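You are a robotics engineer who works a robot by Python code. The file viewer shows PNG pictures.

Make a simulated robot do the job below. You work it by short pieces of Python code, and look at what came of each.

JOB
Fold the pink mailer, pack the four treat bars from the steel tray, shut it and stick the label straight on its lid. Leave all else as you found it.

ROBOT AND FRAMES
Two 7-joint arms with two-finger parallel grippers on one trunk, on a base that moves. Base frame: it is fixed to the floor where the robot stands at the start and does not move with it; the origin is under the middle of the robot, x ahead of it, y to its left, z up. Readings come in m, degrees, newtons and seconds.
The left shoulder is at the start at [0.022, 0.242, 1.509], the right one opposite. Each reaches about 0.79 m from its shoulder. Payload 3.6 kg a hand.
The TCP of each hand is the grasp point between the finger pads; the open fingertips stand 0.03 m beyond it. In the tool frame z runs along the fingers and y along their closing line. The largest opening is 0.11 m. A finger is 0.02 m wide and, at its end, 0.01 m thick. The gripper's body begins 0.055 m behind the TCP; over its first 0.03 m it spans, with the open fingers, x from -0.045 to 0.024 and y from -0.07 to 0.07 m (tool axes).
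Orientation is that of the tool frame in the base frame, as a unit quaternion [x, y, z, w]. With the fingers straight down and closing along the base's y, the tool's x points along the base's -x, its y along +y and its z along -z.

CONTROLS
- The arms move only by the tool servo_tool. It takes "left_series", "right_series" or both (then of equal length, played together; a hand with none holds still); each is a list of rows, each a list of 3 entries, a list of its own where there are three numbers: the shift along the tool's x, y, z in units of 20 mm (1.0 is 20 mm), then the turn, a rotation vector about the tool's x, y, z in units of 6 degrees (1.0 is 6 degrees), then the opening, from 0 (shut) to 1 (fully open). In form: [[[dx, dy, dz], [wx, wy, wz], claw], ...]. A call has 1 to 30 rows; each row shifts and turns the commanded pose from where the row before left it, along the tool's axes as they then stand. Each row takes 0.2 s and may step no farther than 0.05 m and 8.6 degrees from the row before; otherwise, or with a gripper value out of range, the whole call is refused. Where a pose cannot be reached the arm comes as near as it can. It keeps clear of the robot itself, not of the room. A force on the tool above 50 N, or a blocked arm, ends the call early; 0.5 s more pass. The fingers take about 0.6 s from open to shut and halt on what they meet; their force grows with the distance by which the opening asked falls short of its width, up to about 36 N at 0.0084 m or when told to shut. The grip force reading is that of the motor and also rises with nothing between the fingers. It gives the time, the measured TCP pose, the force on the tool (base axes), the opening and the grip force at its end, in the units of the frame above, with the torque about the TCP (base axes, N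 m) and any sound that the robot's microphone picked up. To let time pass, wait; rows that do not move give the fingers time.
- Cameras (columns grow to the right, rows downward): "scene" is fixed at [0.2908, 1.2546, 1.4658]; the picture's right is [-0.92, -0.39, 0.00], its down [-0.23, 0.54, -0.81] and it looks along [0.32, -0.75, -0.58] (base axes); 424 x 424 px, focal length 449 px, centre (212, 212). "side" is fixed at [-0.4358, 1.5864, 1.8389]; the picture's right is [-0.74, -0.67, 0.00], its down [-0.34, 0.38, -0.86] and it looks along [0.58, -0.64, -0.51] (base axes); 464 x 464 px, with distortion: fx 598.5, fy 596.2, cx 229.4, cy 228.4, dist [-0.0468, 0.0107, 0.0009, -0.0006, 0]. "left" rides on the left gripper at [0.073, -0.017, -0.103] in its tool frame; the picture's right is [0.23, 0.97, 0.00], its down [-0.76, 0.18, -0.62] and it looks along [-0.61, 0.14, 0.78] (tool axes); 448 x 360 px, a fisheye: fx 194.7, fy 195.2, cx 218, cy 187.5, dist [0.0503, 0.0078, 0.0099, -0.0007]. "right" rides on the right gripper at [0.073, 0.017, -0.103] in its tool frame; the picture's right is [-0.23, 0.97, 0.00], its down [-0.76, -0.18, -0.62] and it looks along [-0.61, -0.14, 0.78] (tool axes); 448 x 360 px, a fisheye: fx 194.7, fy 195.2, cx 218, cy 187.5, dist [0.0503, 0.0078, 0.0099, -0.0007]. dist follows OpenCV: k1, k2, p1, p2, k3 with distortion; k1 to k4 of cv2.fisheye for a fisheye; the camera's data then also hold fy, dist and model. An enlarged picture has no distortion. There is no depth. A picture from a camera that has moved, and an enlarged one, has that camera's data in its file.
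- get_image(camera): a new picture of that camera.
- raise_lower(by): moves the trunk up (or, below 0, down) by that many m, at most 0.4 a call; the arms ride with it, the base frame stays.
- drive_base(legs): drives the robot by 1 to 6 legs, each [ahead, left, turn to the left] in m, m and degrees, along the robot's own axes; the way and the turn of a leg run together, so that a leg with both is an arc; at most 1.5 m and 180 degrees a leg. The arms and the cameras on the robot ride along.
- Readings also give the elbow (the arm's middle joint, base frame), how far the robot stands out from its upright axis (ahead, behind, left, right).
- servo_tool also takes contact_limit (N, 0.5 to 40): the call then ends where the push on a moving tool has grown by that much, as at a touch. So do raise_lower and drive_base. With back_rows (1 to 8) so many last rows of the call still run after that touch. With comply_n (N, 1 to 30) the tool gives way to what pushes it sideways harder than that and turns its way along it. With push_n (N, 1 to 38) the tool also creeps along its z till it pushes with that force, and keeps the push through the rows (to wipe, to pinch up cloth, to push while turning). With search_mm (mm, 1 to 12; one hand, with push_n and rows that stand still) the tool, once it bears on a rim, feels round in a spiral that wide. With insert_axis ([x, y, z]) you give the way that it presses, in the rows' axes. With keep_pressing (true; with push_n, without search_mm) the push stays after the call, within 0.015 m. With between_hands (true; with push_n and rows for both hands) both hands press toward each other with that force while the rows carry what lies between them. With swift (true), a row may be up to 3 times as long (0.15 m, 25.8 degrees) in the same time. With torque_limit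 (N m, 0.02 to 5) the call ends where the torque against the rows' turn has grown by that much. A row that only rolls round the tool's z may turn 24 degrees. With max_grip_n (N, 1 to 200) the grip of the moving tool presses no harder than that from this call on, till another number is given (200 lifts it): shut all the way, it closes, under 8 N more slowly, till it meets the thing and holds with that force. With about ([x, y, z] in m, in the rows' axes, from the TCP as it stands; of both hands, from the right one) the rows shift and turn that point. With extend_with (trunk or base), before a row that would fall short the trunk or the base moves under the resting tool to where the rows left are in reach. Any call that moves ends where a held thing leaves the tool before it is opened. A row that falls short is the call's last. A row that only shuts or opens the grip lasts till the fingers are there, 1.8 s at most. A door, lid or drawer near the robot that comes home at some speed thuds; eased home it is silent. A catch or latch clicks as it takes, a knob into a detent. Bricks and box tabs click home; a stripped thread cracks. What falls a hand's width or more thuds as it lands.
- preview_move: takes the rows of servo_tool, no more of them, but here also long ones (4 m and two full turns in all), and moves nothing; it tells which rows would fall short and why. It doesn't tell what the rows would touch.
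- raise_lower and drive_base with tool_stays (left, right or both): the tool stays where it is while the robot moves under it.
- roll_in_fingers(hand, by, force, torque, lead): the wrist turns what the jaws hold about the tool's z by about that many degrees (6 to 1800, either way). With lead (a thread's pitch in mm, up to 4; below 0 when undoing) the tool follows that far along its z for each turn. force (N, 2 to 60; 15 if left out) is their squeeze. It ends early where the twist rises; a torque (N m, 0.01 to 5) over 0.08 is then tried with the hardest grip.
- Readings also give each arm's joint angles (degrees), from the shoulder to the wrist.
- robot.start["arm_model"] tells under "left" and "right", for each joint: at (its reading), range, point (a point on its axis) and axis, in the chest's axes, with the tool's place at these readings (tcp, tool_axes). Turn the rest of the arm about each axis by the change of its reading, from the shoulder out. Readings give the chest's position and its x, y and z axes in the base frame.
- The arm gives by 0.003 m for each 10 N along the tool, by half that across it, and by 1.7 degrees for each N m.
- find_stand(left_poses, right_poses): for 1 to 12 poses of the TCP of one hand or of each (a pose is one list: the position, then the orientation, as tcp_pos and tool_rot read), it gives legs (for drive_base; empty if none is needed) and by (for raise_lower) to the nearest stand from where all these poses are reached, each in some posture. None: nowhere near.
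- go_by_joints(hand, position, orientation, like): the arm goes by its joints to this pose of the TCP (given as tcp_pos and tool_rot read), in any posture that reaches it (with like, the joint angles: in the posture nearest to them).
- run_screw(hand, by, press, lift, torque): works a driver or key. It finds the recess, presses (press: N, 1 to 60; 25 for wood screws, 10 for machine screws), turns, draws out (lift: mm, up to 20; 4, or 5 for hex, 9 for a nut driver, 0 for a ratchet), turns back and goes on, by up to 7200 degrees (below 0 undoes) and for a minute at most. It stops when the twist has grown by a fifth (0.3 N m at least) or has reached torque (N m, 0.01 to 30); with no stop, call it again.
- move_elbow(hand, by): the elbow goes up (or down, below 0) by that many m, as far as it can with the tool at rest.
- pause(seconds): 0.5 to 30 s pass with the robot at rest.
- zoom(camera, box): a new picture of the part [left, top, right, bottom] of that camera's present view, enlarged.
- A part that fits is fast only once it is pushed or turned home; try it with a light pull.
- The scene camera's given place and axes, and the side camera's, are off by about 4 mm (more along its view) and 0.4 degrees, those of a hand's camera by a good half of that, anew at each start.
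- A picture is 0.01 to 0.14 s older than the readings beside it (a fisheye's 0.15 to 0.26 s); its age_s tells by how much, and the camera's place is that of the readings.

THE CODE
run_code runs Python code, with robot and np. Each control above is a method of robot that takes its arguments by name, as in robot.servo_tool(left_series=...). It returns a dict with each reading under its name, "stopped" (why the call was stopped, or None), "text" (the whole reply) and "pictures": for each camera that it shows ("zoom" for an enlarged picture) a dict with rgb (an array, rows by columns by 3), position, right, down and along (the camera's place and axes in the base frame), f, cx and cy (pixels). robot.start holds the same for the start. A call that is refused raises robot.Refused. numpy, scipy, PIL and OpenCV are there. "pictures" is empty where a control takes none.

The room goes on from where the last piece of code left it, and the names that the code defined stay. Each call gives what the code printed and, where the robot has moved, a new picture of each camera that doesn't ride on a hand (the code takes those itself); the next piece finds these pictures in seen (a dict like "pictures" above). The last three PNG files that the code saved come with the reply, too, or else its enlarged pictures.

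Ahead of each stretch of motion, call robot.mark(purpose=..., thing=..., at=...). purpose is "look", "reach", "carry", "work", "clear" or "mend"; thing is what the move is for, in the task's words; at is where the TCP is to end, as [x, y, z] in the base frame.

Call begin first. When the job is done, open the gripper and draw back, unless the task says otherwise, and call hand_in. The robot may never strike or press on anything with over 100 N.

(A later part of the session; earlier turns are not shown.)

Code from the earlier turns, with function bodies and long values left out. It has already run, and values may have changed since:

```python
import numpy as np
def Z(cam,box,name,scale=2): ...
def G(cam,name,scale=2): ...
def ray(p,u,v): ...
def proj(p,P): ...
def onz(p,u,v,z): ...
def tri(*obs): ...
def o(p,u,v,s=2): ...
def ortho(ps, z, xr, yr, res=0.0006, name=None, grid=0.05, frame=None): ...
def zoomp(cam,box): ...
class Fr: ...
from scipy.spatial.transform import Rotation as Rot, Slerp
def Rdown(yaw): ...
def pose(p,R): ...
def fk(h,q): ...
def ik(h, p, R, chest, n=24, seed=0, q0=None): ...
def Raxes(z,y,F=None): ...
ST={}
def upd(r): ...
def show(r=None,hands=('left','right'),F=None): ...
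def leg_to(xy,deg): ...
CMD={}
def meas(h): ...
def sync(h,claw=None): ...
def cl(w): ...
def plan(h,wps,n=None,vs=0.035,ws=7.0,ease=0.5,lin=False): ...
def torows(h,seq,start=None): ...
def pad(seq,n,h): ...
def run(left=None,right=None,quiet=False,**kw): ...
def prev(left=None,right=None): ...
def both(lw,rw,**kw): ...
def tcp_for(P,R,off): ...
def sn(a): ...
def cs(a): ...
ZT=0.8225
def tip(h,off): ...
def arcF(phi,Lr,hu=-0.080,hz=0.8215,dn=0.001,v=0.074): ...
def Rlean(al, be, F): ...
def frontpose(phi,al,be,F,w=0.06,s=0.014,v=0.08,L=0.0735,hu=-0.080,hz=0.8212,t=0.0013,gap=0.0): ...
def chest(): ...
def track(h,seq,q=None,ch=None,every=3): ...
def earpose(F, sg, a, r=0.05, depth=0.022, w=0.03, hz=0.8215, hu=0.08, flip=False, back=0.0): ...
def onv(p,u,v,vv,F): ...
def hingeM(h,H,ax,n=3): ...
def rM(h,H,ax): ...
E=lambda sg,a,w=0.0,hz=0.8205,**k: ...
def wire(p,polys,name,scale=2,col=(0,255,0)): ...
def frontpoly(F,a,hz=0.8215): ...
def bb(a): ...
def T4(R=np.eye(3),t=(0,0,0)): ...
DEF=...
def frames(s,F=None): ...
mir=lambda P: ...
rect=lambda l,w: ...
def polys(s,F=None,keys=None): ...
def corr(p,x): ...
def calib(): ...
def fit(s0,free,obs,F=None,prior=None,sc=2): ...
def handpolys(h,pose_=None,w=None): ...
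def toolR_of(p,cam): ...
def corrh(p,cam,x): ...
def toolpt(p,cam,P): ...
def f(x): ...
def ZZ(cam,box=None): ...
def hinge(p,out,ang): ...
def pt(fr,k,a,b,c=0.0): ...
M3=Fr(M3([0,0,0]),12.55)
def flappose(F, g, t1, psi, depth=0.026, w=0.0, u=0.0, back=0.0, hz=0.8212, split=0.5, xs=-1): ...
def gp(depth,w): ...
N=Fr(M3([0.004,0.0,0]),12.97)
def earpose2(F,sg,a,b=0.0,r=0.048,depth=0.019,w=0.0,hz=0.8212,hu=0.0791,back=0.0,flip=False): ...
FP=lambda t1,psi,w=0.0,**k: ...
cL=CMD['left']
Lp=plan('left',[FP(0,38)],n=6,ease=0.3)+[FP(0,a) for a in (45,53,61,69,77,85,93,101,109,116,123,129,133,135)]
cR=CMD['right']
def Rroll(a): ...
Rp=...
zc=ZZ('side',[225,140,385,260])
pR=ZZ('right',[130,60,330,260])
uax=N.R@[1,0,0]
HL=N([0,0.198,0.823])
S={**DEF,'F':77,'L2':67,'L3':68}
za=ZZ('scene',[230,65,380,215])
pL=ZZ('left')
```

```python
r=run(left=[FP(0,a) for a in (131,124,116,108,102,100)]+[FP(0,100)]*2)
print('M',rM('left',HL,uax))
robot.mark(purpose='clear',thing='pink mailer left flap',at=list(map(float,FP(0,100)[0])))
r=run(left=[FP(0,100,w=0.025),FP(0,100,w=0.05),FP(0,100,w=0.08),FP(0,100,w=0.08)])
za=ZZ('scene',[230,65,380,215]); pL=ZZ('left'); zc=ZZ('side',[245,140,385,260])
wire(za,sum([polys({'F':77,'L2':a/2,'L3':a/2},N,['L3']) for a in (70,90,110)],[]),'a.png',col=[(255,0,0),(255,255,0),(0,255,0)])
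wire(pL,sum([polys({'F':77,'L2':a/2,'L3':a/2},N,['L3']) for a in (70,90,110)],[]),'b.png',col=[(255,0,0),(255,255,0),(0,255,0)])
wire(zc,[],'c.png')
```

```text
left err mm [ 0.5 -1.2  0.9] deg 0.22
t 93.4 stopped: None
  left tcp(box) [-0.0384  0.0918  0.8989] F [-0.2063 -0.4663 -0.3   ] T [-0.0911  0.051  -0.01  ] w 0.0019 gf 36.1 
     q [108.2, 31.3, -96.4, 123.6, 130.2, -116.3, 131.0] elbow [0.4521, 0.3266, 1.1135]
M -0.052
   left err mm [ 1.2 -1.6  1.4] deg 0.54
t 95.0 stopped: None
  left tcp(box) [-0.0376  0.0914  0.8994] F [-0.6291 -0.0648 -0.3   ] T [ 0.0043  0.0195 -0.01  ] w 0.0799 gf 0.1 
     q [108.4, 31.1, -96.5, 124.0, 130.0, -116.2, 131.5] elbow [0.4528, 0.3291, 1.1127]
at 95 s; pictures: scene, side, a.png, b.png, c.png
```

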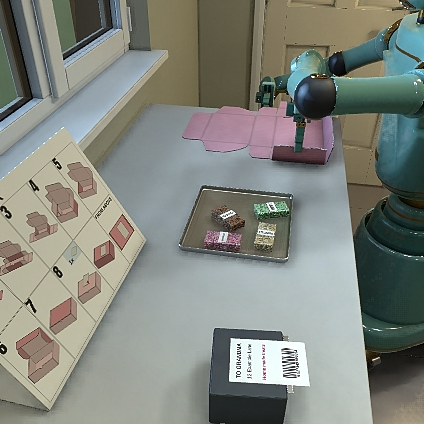

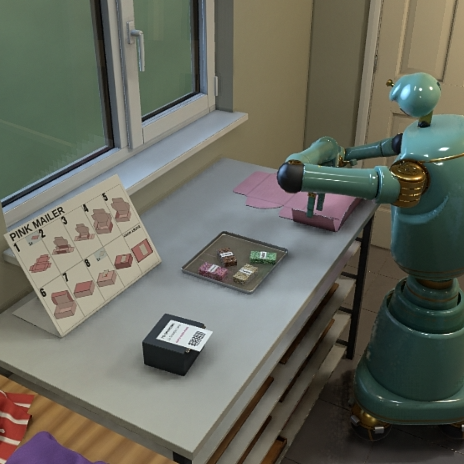

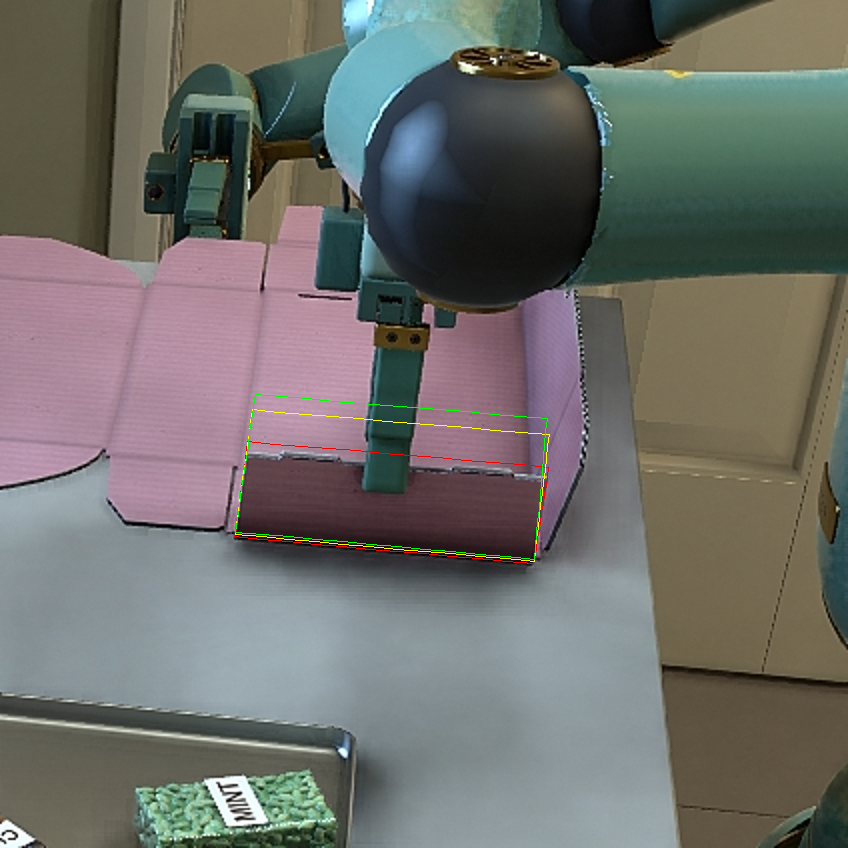

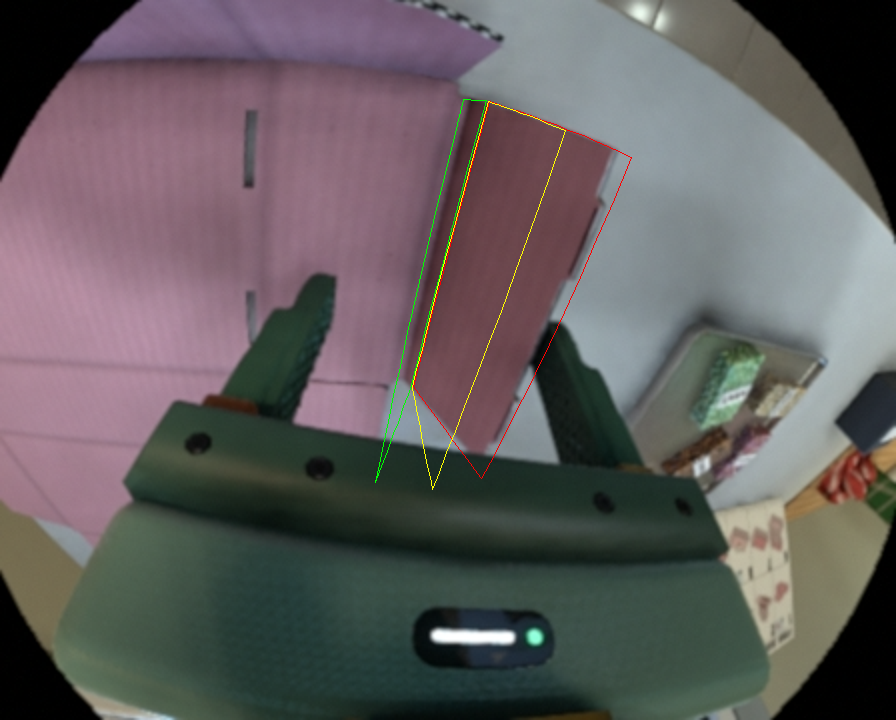

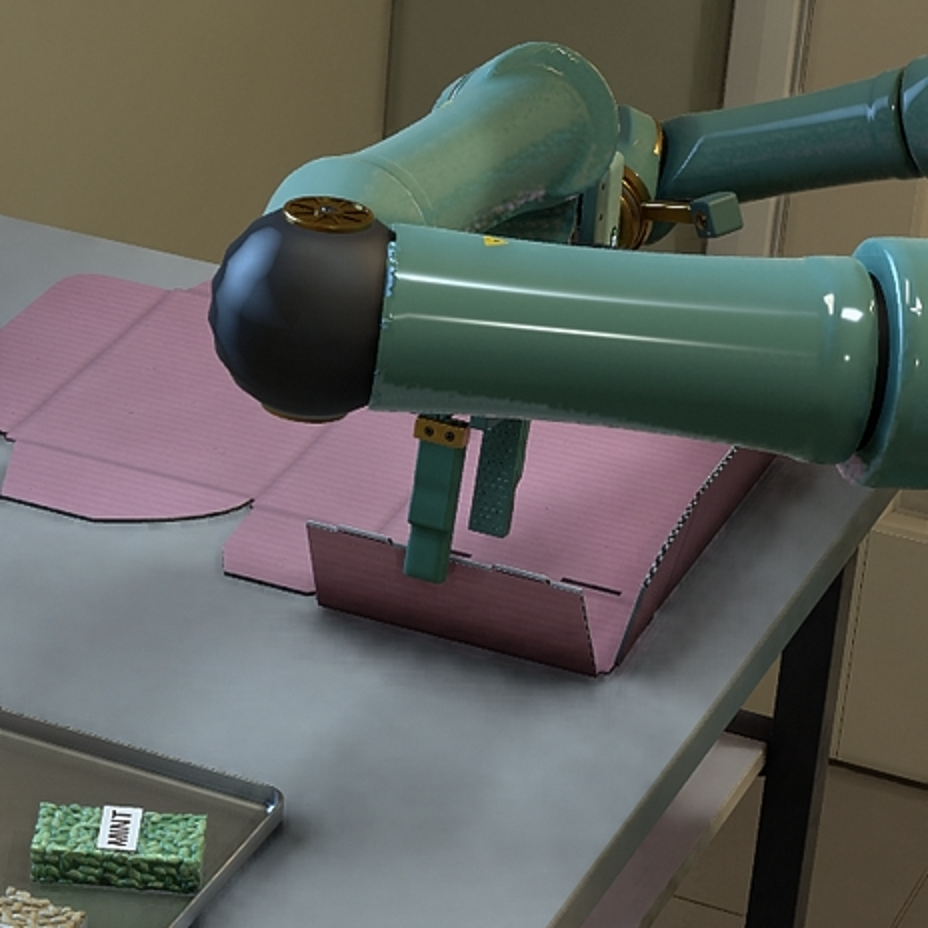

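```python
pR=ZZ('right',[130,60,330,260]); za2=ZZ('scene',[175,85,305,185])
wire(za2,polys({'F':77,'L2':32,'L3':32},N),'a.png'); wire(pR,polys({'F':77},N,['eBR','R3','dR'])+handpolys('right')[:4],'b.png')
ortho([ZZ('scene',[175,85,345,205])],ZT,(-0.12,0.4),(-0.3,0.25),res=0.0005,name='c.png',frame=N,grid=0.02); show(F=N)
```

```text
t 95.0 stopped: None
  left tcp(box) [0.0042 0.1854 0.8994] F [-0.6296 -0.0602 -0.3   ] T [ 0.0045  0.0195 -0.01  ] w 0.0799 gf 0.1 
     q [108.4, 31.1, -96.5, 124.0, 130.0, -116.2, 131.5] elbow [0.4528, 0.3291, 1.1127]
  right tcp(box) [ 0.1291 -0.2361  0.8159] F [ 0.4424 -0.3071 -0.2   ] T [ 0.0172 -0.0142  0.    ] w 0.0297 gf 0.0 
     q [56.4, 48.7, -58.5, 53.1, -56.0, 109.3, 123.0] elbow [0.525, -0.5189, 0.9394]
at 95 s; pictures: a.png, b.png, c.png
```

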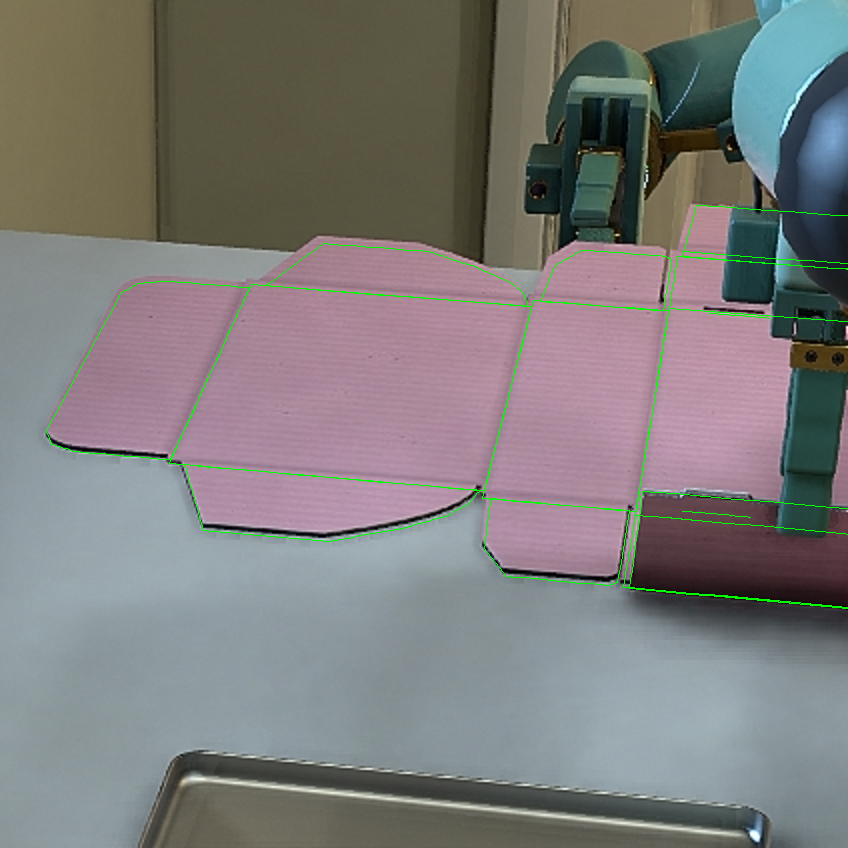

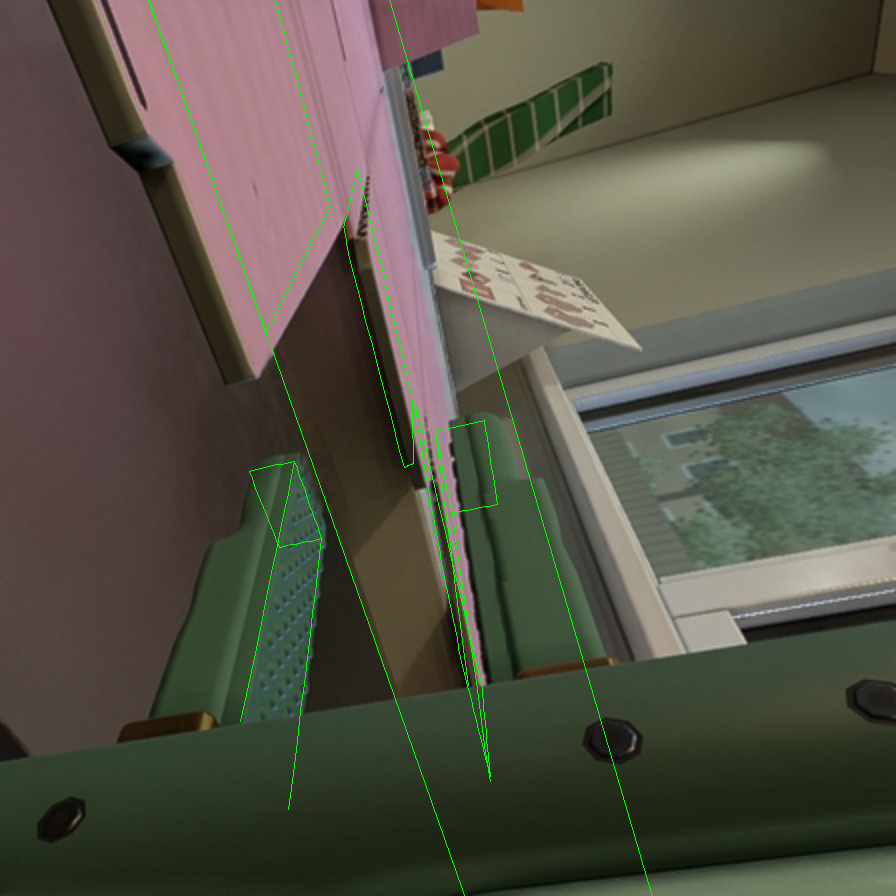

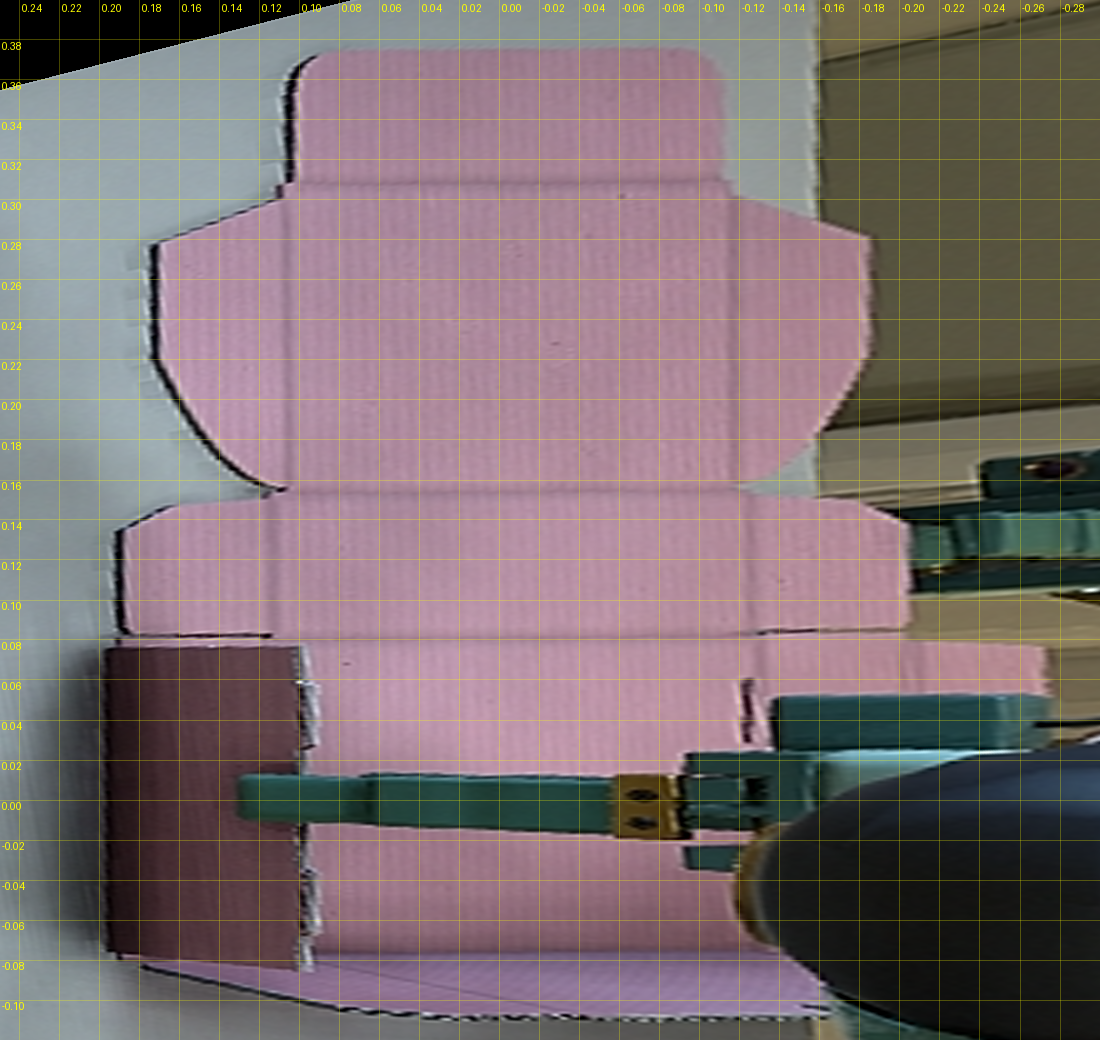

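```python
N2=Fr(N([0.002,-0.006,0]),13.3)
def Rtilt(g,t,F,xs=-1): # fingers down, wrist leaning outward to side g by t
    z=np.array([0,-g*sn(t),-cs(t)]); return Raxes(z,np.cross(z,[xs,0,0]),F)
def tp(F,P,R,w=0.0,off=(0,0,0.03)): return [tcp_for(F(P),R,off),R,cl(w)]
EB=lambda a,b=0.0,w=0.0,**k: earpose2(N2,1,a,b,depth=0.022,w=w,**k)
Lp=plan('left',[tp(N2,[0.0,0.20,0.905],Rtilt(1,0,N2),0.07),tp(N2,[-0.06,0.225,0.915],Rtilt(1,25,N2),0.03),tp(N2,[-0.112,0.225,0.895],Rtilt(1,45,N2),0.0)],ws=8,ease=0.3)
Rp=plan('right',[EB(0,w=0.026)],n=5)
prev(Lp); track('left',Lp,every=3)
```

```text
preview left 9 left hand would fall short: row 6, 7, 8, 9 (row 6: joint 4 at its end (1 is at the shoulder); short by 0.014 m and 4.0 degrees; the last pose is in reach with the trunk moved by 0.1 m; with extend_with the robot looks for a place from which the rows are in reach)
0 [ 109.   36.  -92.  125.  131. -114.  128.] res 0.000 elbow [-0.03  0.46  1.12]
3 [ 100.   55.  -79.  137.  127. -100.  114.] res 0.000 elbow [-0.09  0.54  1.09]
6 [ 86.  77. -72. 144. 127. -74.  83.] res 0.093 elbow [-0.2   0.6   1.07]
8 [ 76.  86. -76. 144. 130. -58.  56.] res 0.144 elbow [-0.25  0.61  1.08]
at 95 s; pictures: scene, side
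```

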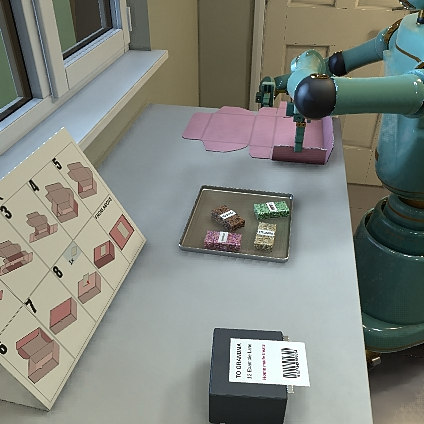

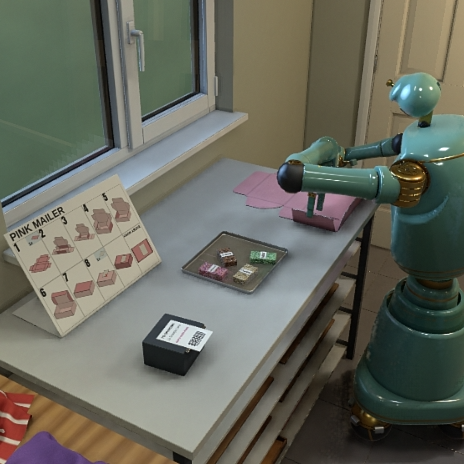

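```python
Lp=plan('left',[tp(N2,[0.005,0.205,0.903],Rtilt(1,0,N2),0.07),tp(N2,[0.04,0.222,0.92],Rtilt(1,25,N2),0.03),tp(N2,[0.08,0.228,0.915],Rtilt(1,45,N2),0.0)],ws=8,ease=0.3)
r1=robot.preview_move(left_series=torows('left',Lp))['text']; print(r1)
if 'every row' in r1:
    robot.mark(purpose='reach',thing='back wall of the pink mailer, by its ear',at=list(map(float,EB(0)[0])))
    r=run(Lp,Rp)
    pR=ZZ('right',[130,60,330,260]); wire(pR,polys({'F':77},N2,['eBR','R3','dR'])+handpolys('right')[:4],'b.png'); print(N2.inv(ST['right_tcp_pos']))
```

```text
every row is in reach
   left err mm [-2.8  0.8  1. ] deg 0.37
   right err mm [-1.3 -2.5 -5.9] deg 1.11
t 97.8 stopped: None
  left tcp(box) [0.0355 0.1511 0.9372] F [-0.4663  0.2063 -0.3   ] T [ 0.0011 -0.0412  0.    ] w 0.0001 gf 0.1 
     q [76.6, 62.2, -60.9, 113.0, 134.0, -78.5, 65.3] elbow [0.3029, 0.4208, 1.0314]
  right tcp(box) [ 0.09   -0.3027  0.8153] F [0.2821 0.347  0.3   ] T [-0.0152  0.0239  0.01  ] w 0.0258 gf 0.1 
     q [55.6, 47.4, -58.0, 56.6, -54.5, 104.2, 126.6] elbow [0.521, -0.5153, 0.9359]
[ 0.1258 -0.2044  0.8153]
at 98 s; pictures: scene, side, b.png
```

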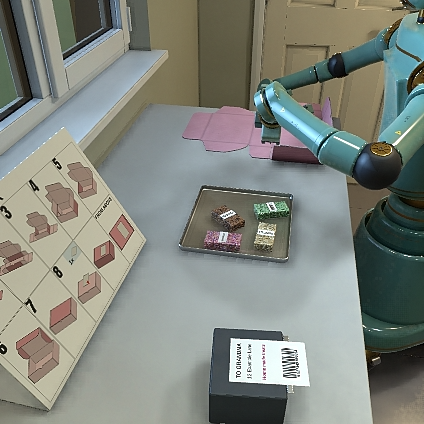

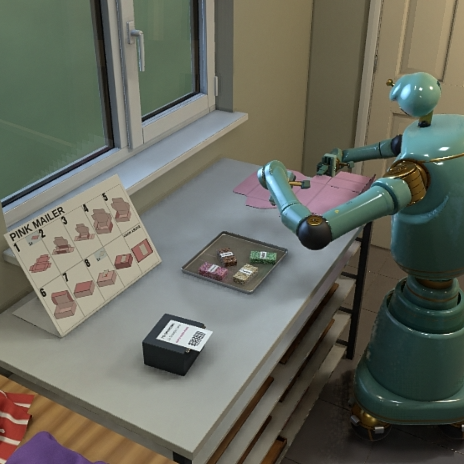

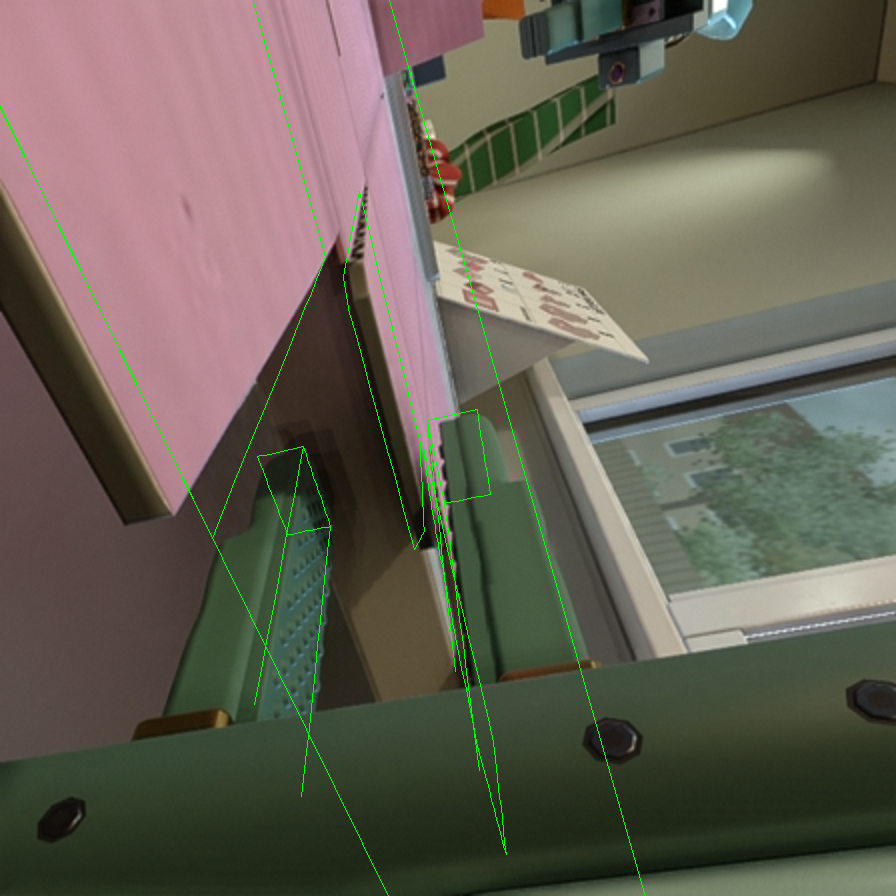

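```python
sync('right')
robot.mark(purpose='work',thing='fold up the back wall',at=list(map(float,EB(130,-11)[0])))
r=run(right=[EB(0,w=0.02),EB(0,w=0.015),EB(0)],max_grip_n=200)
Hb=N2([0.0791,0,0.8212]); vax=N2.R@[0,1,0]
r=run(right=[EB(a) for a in (2,6,12,19,26,33,40,47,54,60,65)],contact_limit=12)
print('M',rM('right',Hb,vax))
S={'F':77,'L2':32,'L3':32,'Bk':65}
za=ZZ('scene',[200,10,400,210]); pL=ZZ('left'); zc=ZZ('side',[235,90,395,250])
wire(za,polys(S,N2),'a.png'); wire(pL,polys(S,N2),'b.png'); wire(zc,polys(S,N2),'c.png')
```

```text
right err mm [0.5 0.1 2.1] deg 0.41
t 99.0 stopped: None
  right tcp(box) [ 0.0918 -0.3002  0.8233] F [-0.0652 -0.2928 -0.9   ] T [-0.0336 -0.013  -0.03  ] w 0.0018 gf 36.0 
     q [55.5, 47.8, -57.4, 58.0, -53.8, 103.4, 126.9] elbow [0.5186, -0.5137, 0.9387]
   right err mm [-1.1  1.3  2.5] deg 0.59
t 101.8 stopped: None
  right tcp(box) [ 0.0625 -0.2993  0.8672] F [-0.0866  0.5315  1.7   ] T [ 0.1476  0.295  -0.07  ] w 0.0019 gf 35.9 
     q [46.1, 54.8, -44.1, 75.6, -53.9, 95.6, 74.1] elbow [0.4887, -0.5542, 0.9408]
M 0.257
at 102 s; pictures: scene, side, a.png, b.png, c.png
```

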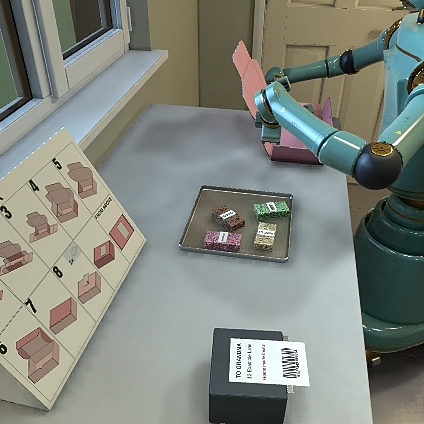

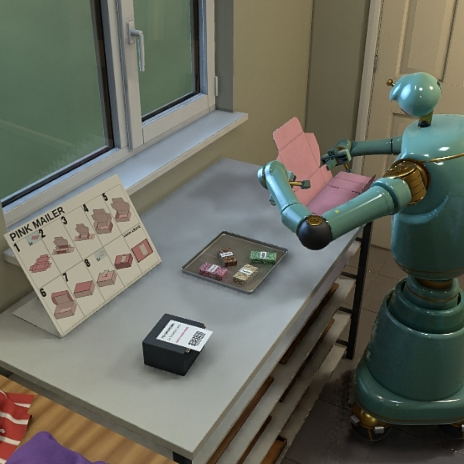

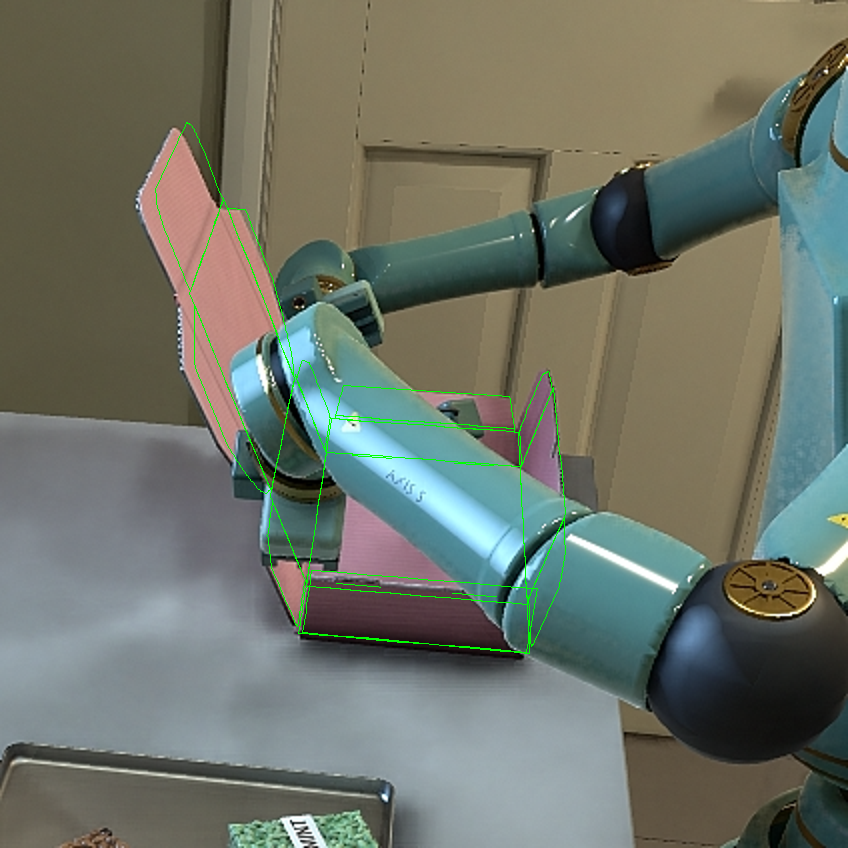

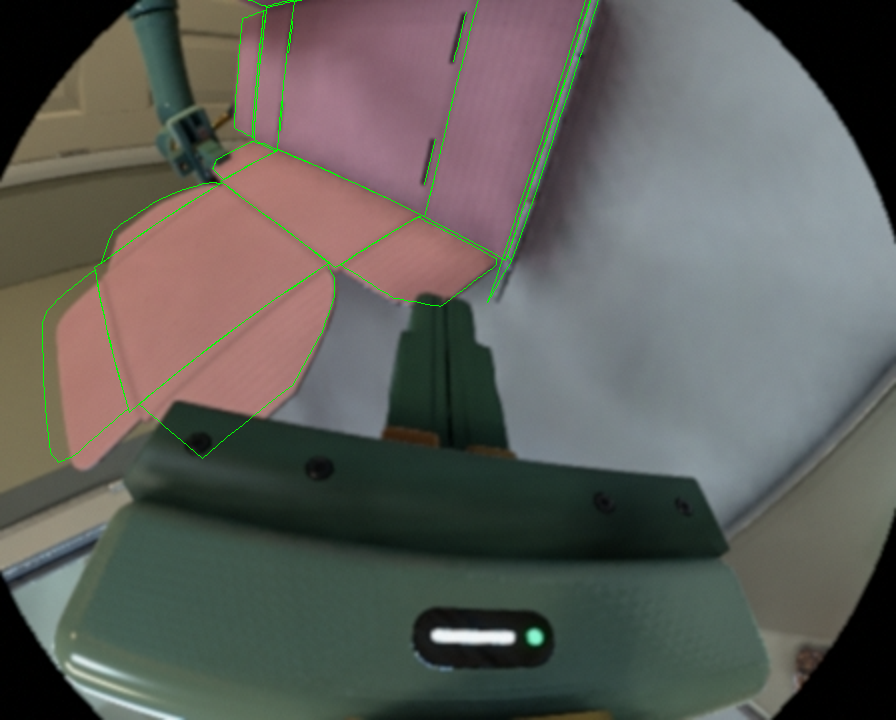

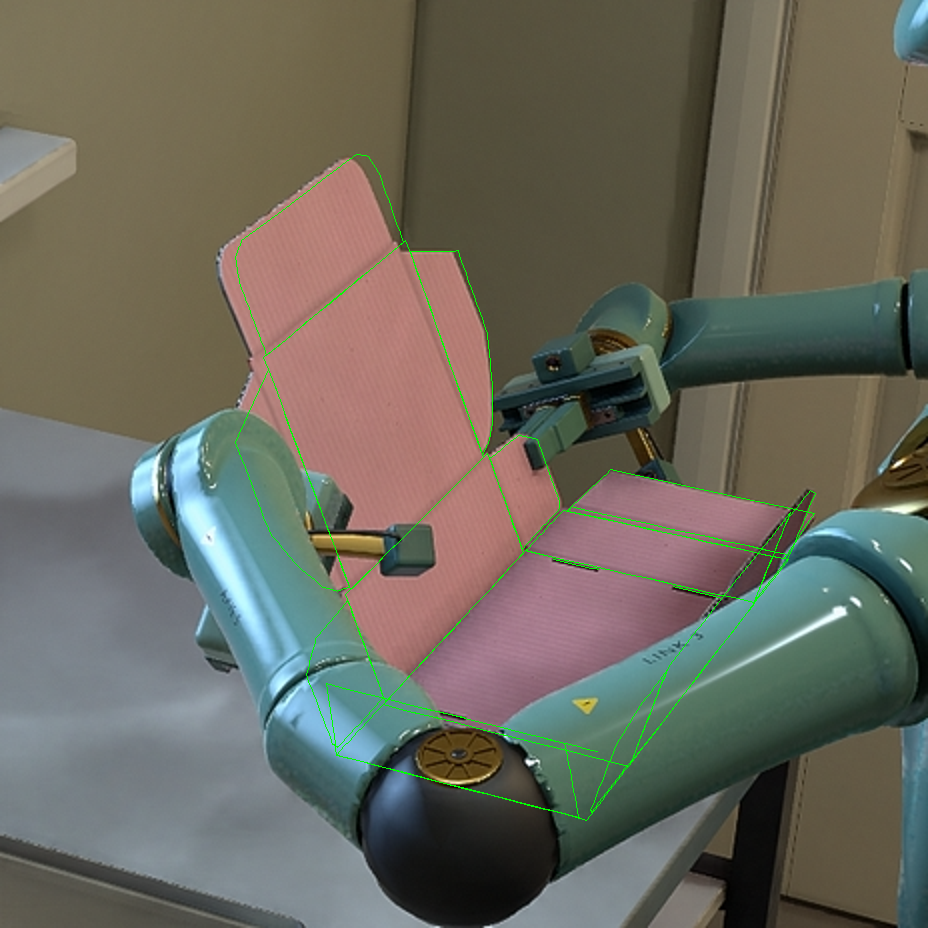

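```python
r=run(right=[EB(a,bb(a)) for a in (70,77,84,91,98,105,112,118,124,128,131)],contact_limit=10,torque_limit=0.4)
print('M',rM('right',Hb,vax))
S={'F':77,'L2':32,'L3':32,'Bk':131}
zc=ZZ('side',[235,90,395,250]); pL=ZZ('left'); wire(zc,polys(S,N2),'c.png'); wire(pL,polys(S,N2),'b.png')
if not r['stopped']:
    r=run(right=[EB(a,bb(a)) for a in (128,122,115,108,101,94,87,80,74,70)]+[EB(70)]*2)
    print('M',rM('right',Hb,vax))
    S['Bk']=70; zc=ZZ('side',[235,90,395,250]); wire(zc,polys(S,N2),'a.png')
```

```text
right err mm [-1.   0.9  1.4] deg 0.43
t 104.5 stopped: None
  right tcp(box) [ 0.0215 -0.2989  0.8681] F [-0.1407  0.7485  0.7   ] T [0.1487 0.1616 0.03  ] w 0.0018 gf 35.9 
     q [40.5, 57.5, -36.7, 84.0, -64.9, 100.8, 11.2] elbow [0.4711, -0.5617, 0.9425]
M 0.169
   right err mm [-0.2 -0.4  0.8] deg 0.44
t 107.0 stopped: None
  right tcp(box) [ 0.0595 -0.3011  0.8671] F [-0.0869 -0.3904  2.2   ] T [0.0564 0.0694 0.04  ] w 0.0018 gf 35.7 
     q [45.4, 55.3, -43.6, 76.5, -53.5, 95.3, 69.2] elbow [0.4879, -0.5519, 0.9395]
M 0.029
at 107 s; pictures: scene, side, c.png, b.png, a.png
```

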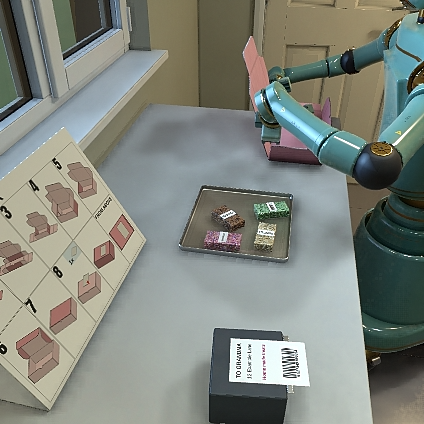

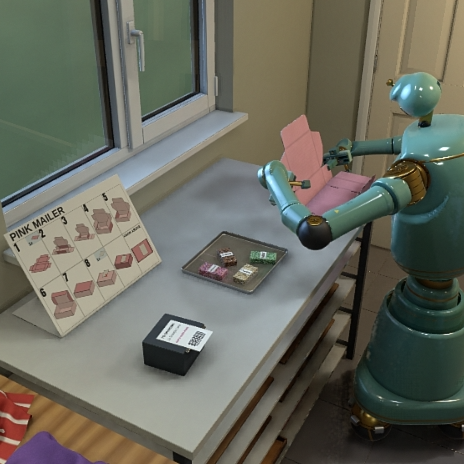

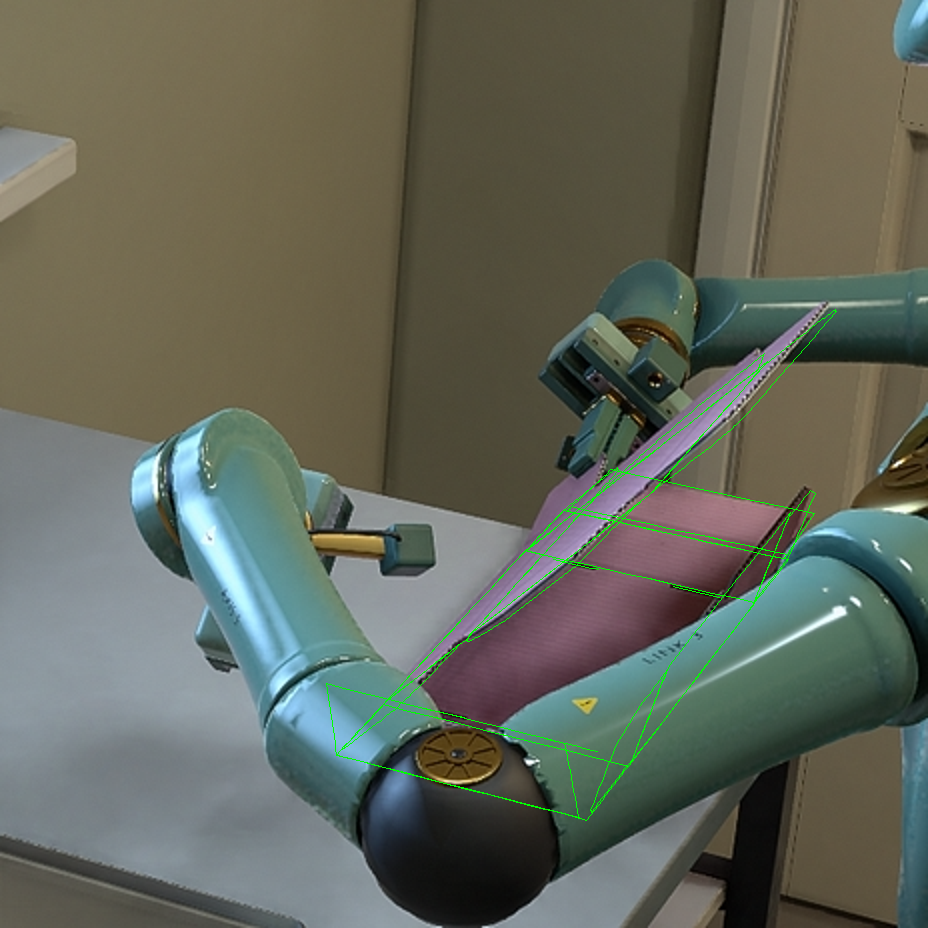

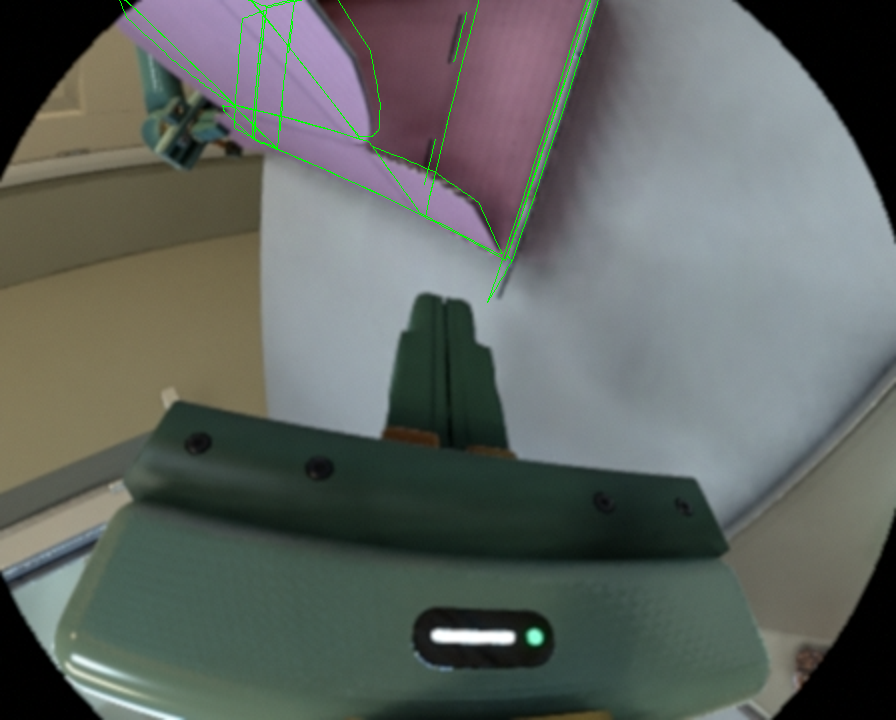

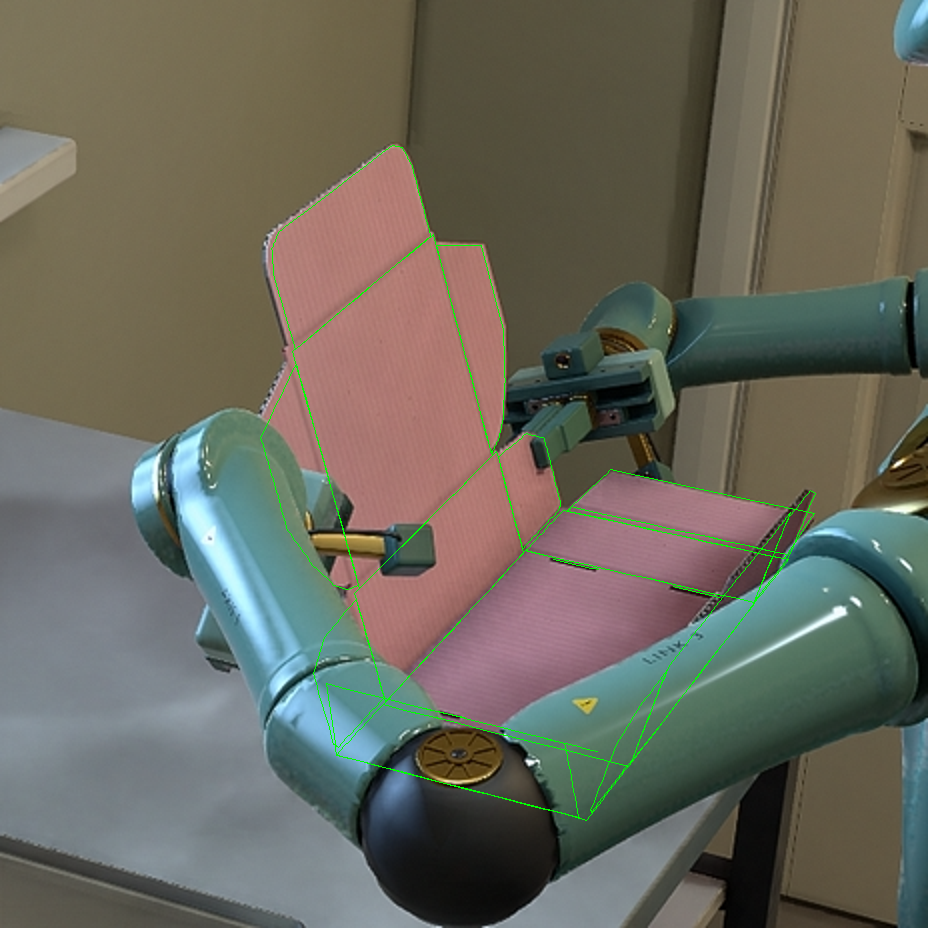

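```python
FR=lambda t1,psi,w=0.0,u=0.0,**k: flappose(N2,-1,t1,psi,depth=0.029,u=u,w=w,**k)
robot.mark(purpose='reach',thing='pink mailer right flap',at=list(map(float,FR(0,0)[0])))
s=[EB(67),EB(65,w=0.015),EB(64,w=0.03)]; c=CMD['right']; CMD['right']=s[-1]
s+=plan('right',[EB(58,w=0.03,back=0.04),FR(0,0,w=0.03,u=0.108,hz=0.8195),FR(0,0,w=0.026,hz=0.8195)],ws=8,ease=0.3); CMD['right']=c
Rb=[FR(0,a) for a in (3,9,16,24,32,40,48,56,64,72,80,88,96,104,112,119,126,131,134,135)]
print(len(s)); prev(right=s+Rb)
r=run(right=s)
S={'F':77,'L2':32,'L3':32,'Bk':63}
zc=ZZ('side',[235,90,395,250]); wire(zc,polys(S,N2),'a.png'); pR=ZZ('right'); wire(pR,polys(S,N2)+handpolys('right')[:4],'b.png')
```

```text
17
preview right 37 right hand would fall short: row 15, 16, 17, 18, 19 (row 15: joint 5, 7 at its end (1 is at the shoulder); short by 0.017 m and 12.0 degrees; another posture of the arm reaches the last pose; with extend_with the robot looks for a place from which the rows are in reach)
   right err mm [-0.2  2.3  0.6] deg 0.3
t 111.2 stopped: None
  right tcp(box) [-0.0351 -0.3721  0.8201] F [-0.7592  0.2714  0.6   ] T [0.026  0.0249 0.01  ] w 0.0262 gf 0.0 
     q [36.7, 70.3, -55.7, 78.9, -43.4, 102.8, 115.0] elbow [0.4409, -0.6013, 0.9835]
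at 111 s; pictures: scene, side, a.png, b.png
```

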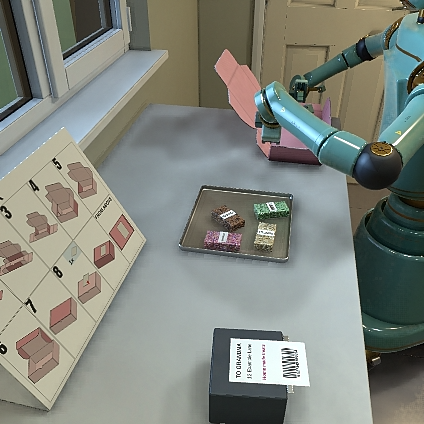

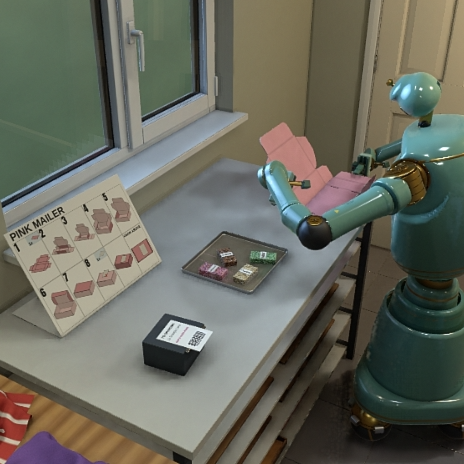

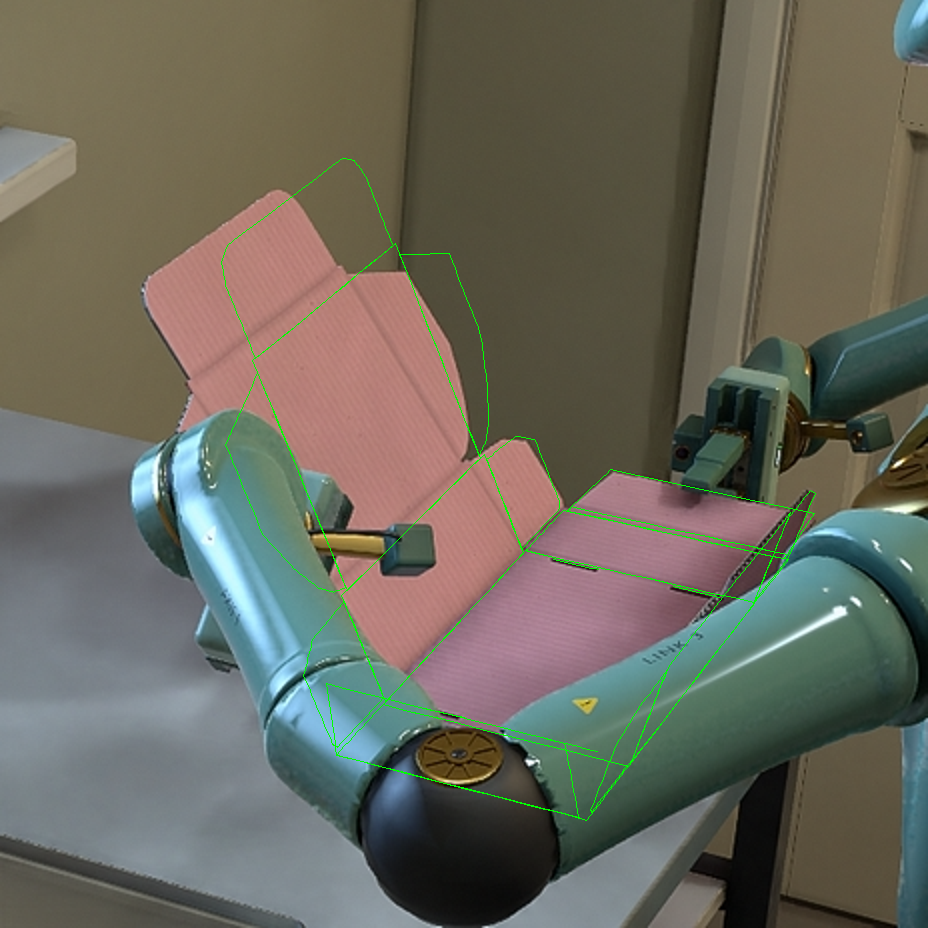

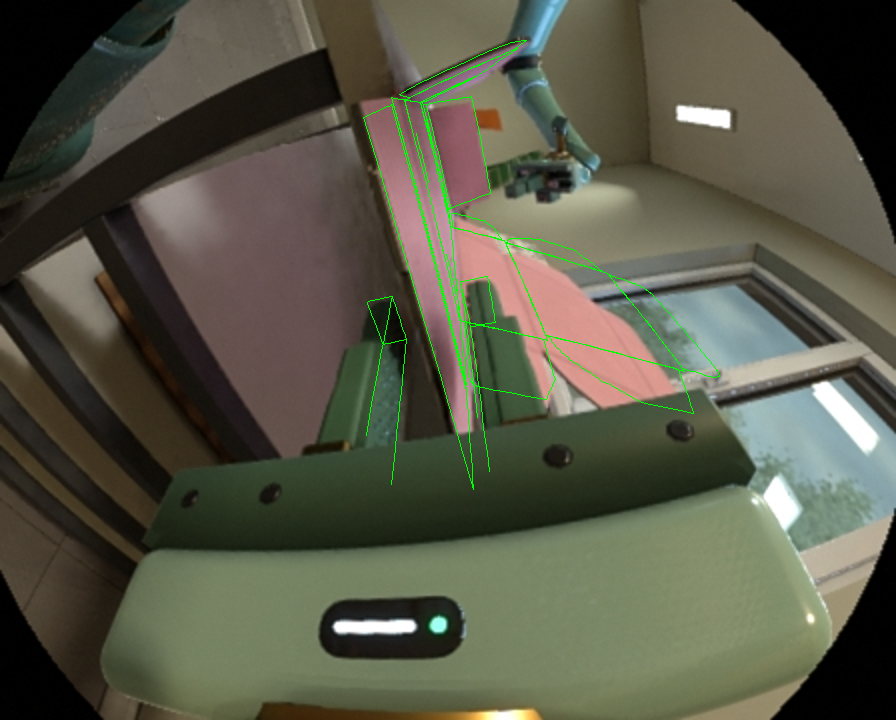

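```python
FR=lambda t1,psi,w=0.0,u=0.0,**k: flappose(N2,-1,t1,psi,depth=0.029,u=u,w=w,xs=1,**k)
c=CMD['right']; pb=c[0]+c[1].apply([0,0,-0.042])
s=[[c[0]+c[1].apply([0,0,-0.02]),c[1],c[2]],[pb,c[1],c[2]]]
s+=[[pb,c[1]*Rot.from_euler('z',-22.5*i,degrees=True),c[2]] for i in range(1,9)]
CMD['right']=s[-1]; s+=plan('right',[FR(0,0,w=0.026,hz=0.8195)],n=4); CMD['right']=c
Rb=[FR(0,a) for a in (3,9,16,24,32,40,48,56,64,72,80,88,96,104,112,119,126,131,134,135)]
track('right',s+Rb,every=4); prev(right=s+Rb)
```

```text
0 [ 38.  70. -56.  74. -46. 109. 111.] res 0.000 elbow [-0.22 -0.47  0.98]
4 [ 33.  68. -47.  69. -54. 117.  42.] res 0.000 elbow [-0.23 -0.47  0.97]
8 [ 26.  65. -34.  69. -61. 119. -44.] res 0.000 elbow [-0.24 -0.46  0.96]
12 [ 21.  63. -29.  76. -59. 110. -60.] res 0.000 elbow [-0.25 -0.46  0.95]
16 [ 18.  74. -26.  92. -58.  92. -44.] res 0.000 elbow [-0.26 -0.48  1.  ]
20 [ 27.  84. -24. 115. -82.  80.  -7.] res 0.000 elbow [-0.25 -0.49  1.06]
24 [  61.   68.  -43.  129. -132.  118.   15.] res 0.000 elbow [-0.18 -0.47  1.02]
28 [  95.   47.  -85.  129. -163.  152.   17.] res 0.000 elbow [-0.06 -0.39  1.06]
32 [ 107.   27. -110.  121. -164.  160.   23.] res 0.000 elbow [-0.  -0.3  1.1]
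33 [ 108.   26. -110.  120. -164.  160.   24.] res 0.000 elbow [ 0.  -0.3  1.1]
preview right 34 every row is in reach
at 111 s; pictures: scene, side
```

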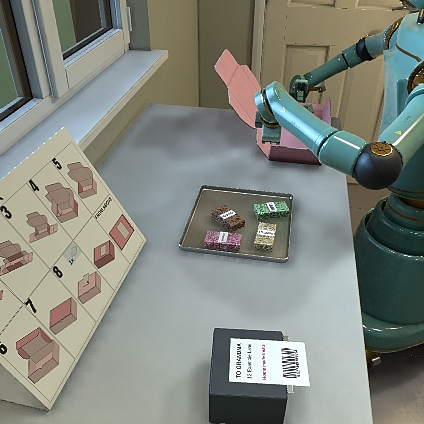

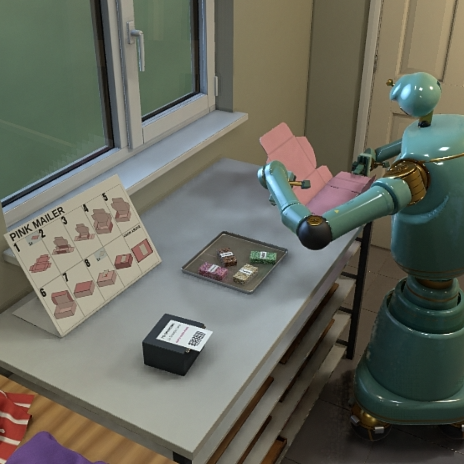

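```python
robot.mark(purpose='mend',thing='turn the wrist over for the right flap',at=list(map(float,FR(0,0)[0])))
r=run(right=s)
pR=ZZ('right',[130,60,330,260]); wire(pR,polys({'F':77},N2,['R3'])+handpolys('right')[:4],'b.png')
e=np.linalg.norm(meas('right')[0]-CMD['right'][0])
if not r['stopped'] and e<0.005:
    robot.mark(purpose='work',thing='break the right roll-over crease',at=list(map(float,FR(0,135)[0])))
    r=run(right=[FR(0,0,hz=0.820)],quiet=True)
    r=run(right=Rb[:7],contact_limit=12)
    HR=N2([0,-0.198,0.823]); uax=N2.R@[1,0,0]; print('M',rM('right',HR,uax))
    S={'F':77,'L2':32,'L3':32,'Bk':53,'R2':24,'R3':24}
    zc=ZZ('side',[235,90,395,250]); wire(zc,polys(S,N2),'a.png'); pL=ZZ('left'); wire(pL,polys(S,N2),'c.png')
```

```text
right err mm [-1.7  1.5  1.9] deg 0.52
t 114.2 stopped: None
  right tcp(box) [-0.0366 -0.3729  0.8214] F [-0.9764 -0.7047 -0.1   ] T [ 0.0271 -0.0163  0.03  ] w 0.0262 gf 0.1 
     q [19.6, 63.7, -27.6, 79.5, -57.5, 106.8, -57.0] elbow [0.4131, -0.6004, 0.949]
   right err mm [0.2 0.1 2.5] deg 0.49
t 117.8 stopped: None
  right tcp(box) [-0.035  -0.3498  0.8804] F [-0.575  -0.2818  0.2   ] T [0.127  0.1561 0.01  ] w 0.0023 gf 36.3 
     q [27.4, 83.9, -23.6, 115.1, -82.0, 80.1, -6.0] elbow [0.4193, -0.6326, 1.0599]
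M 0.134
at 118 s; pictures: scene, side, b.png, a.png, c.png
```

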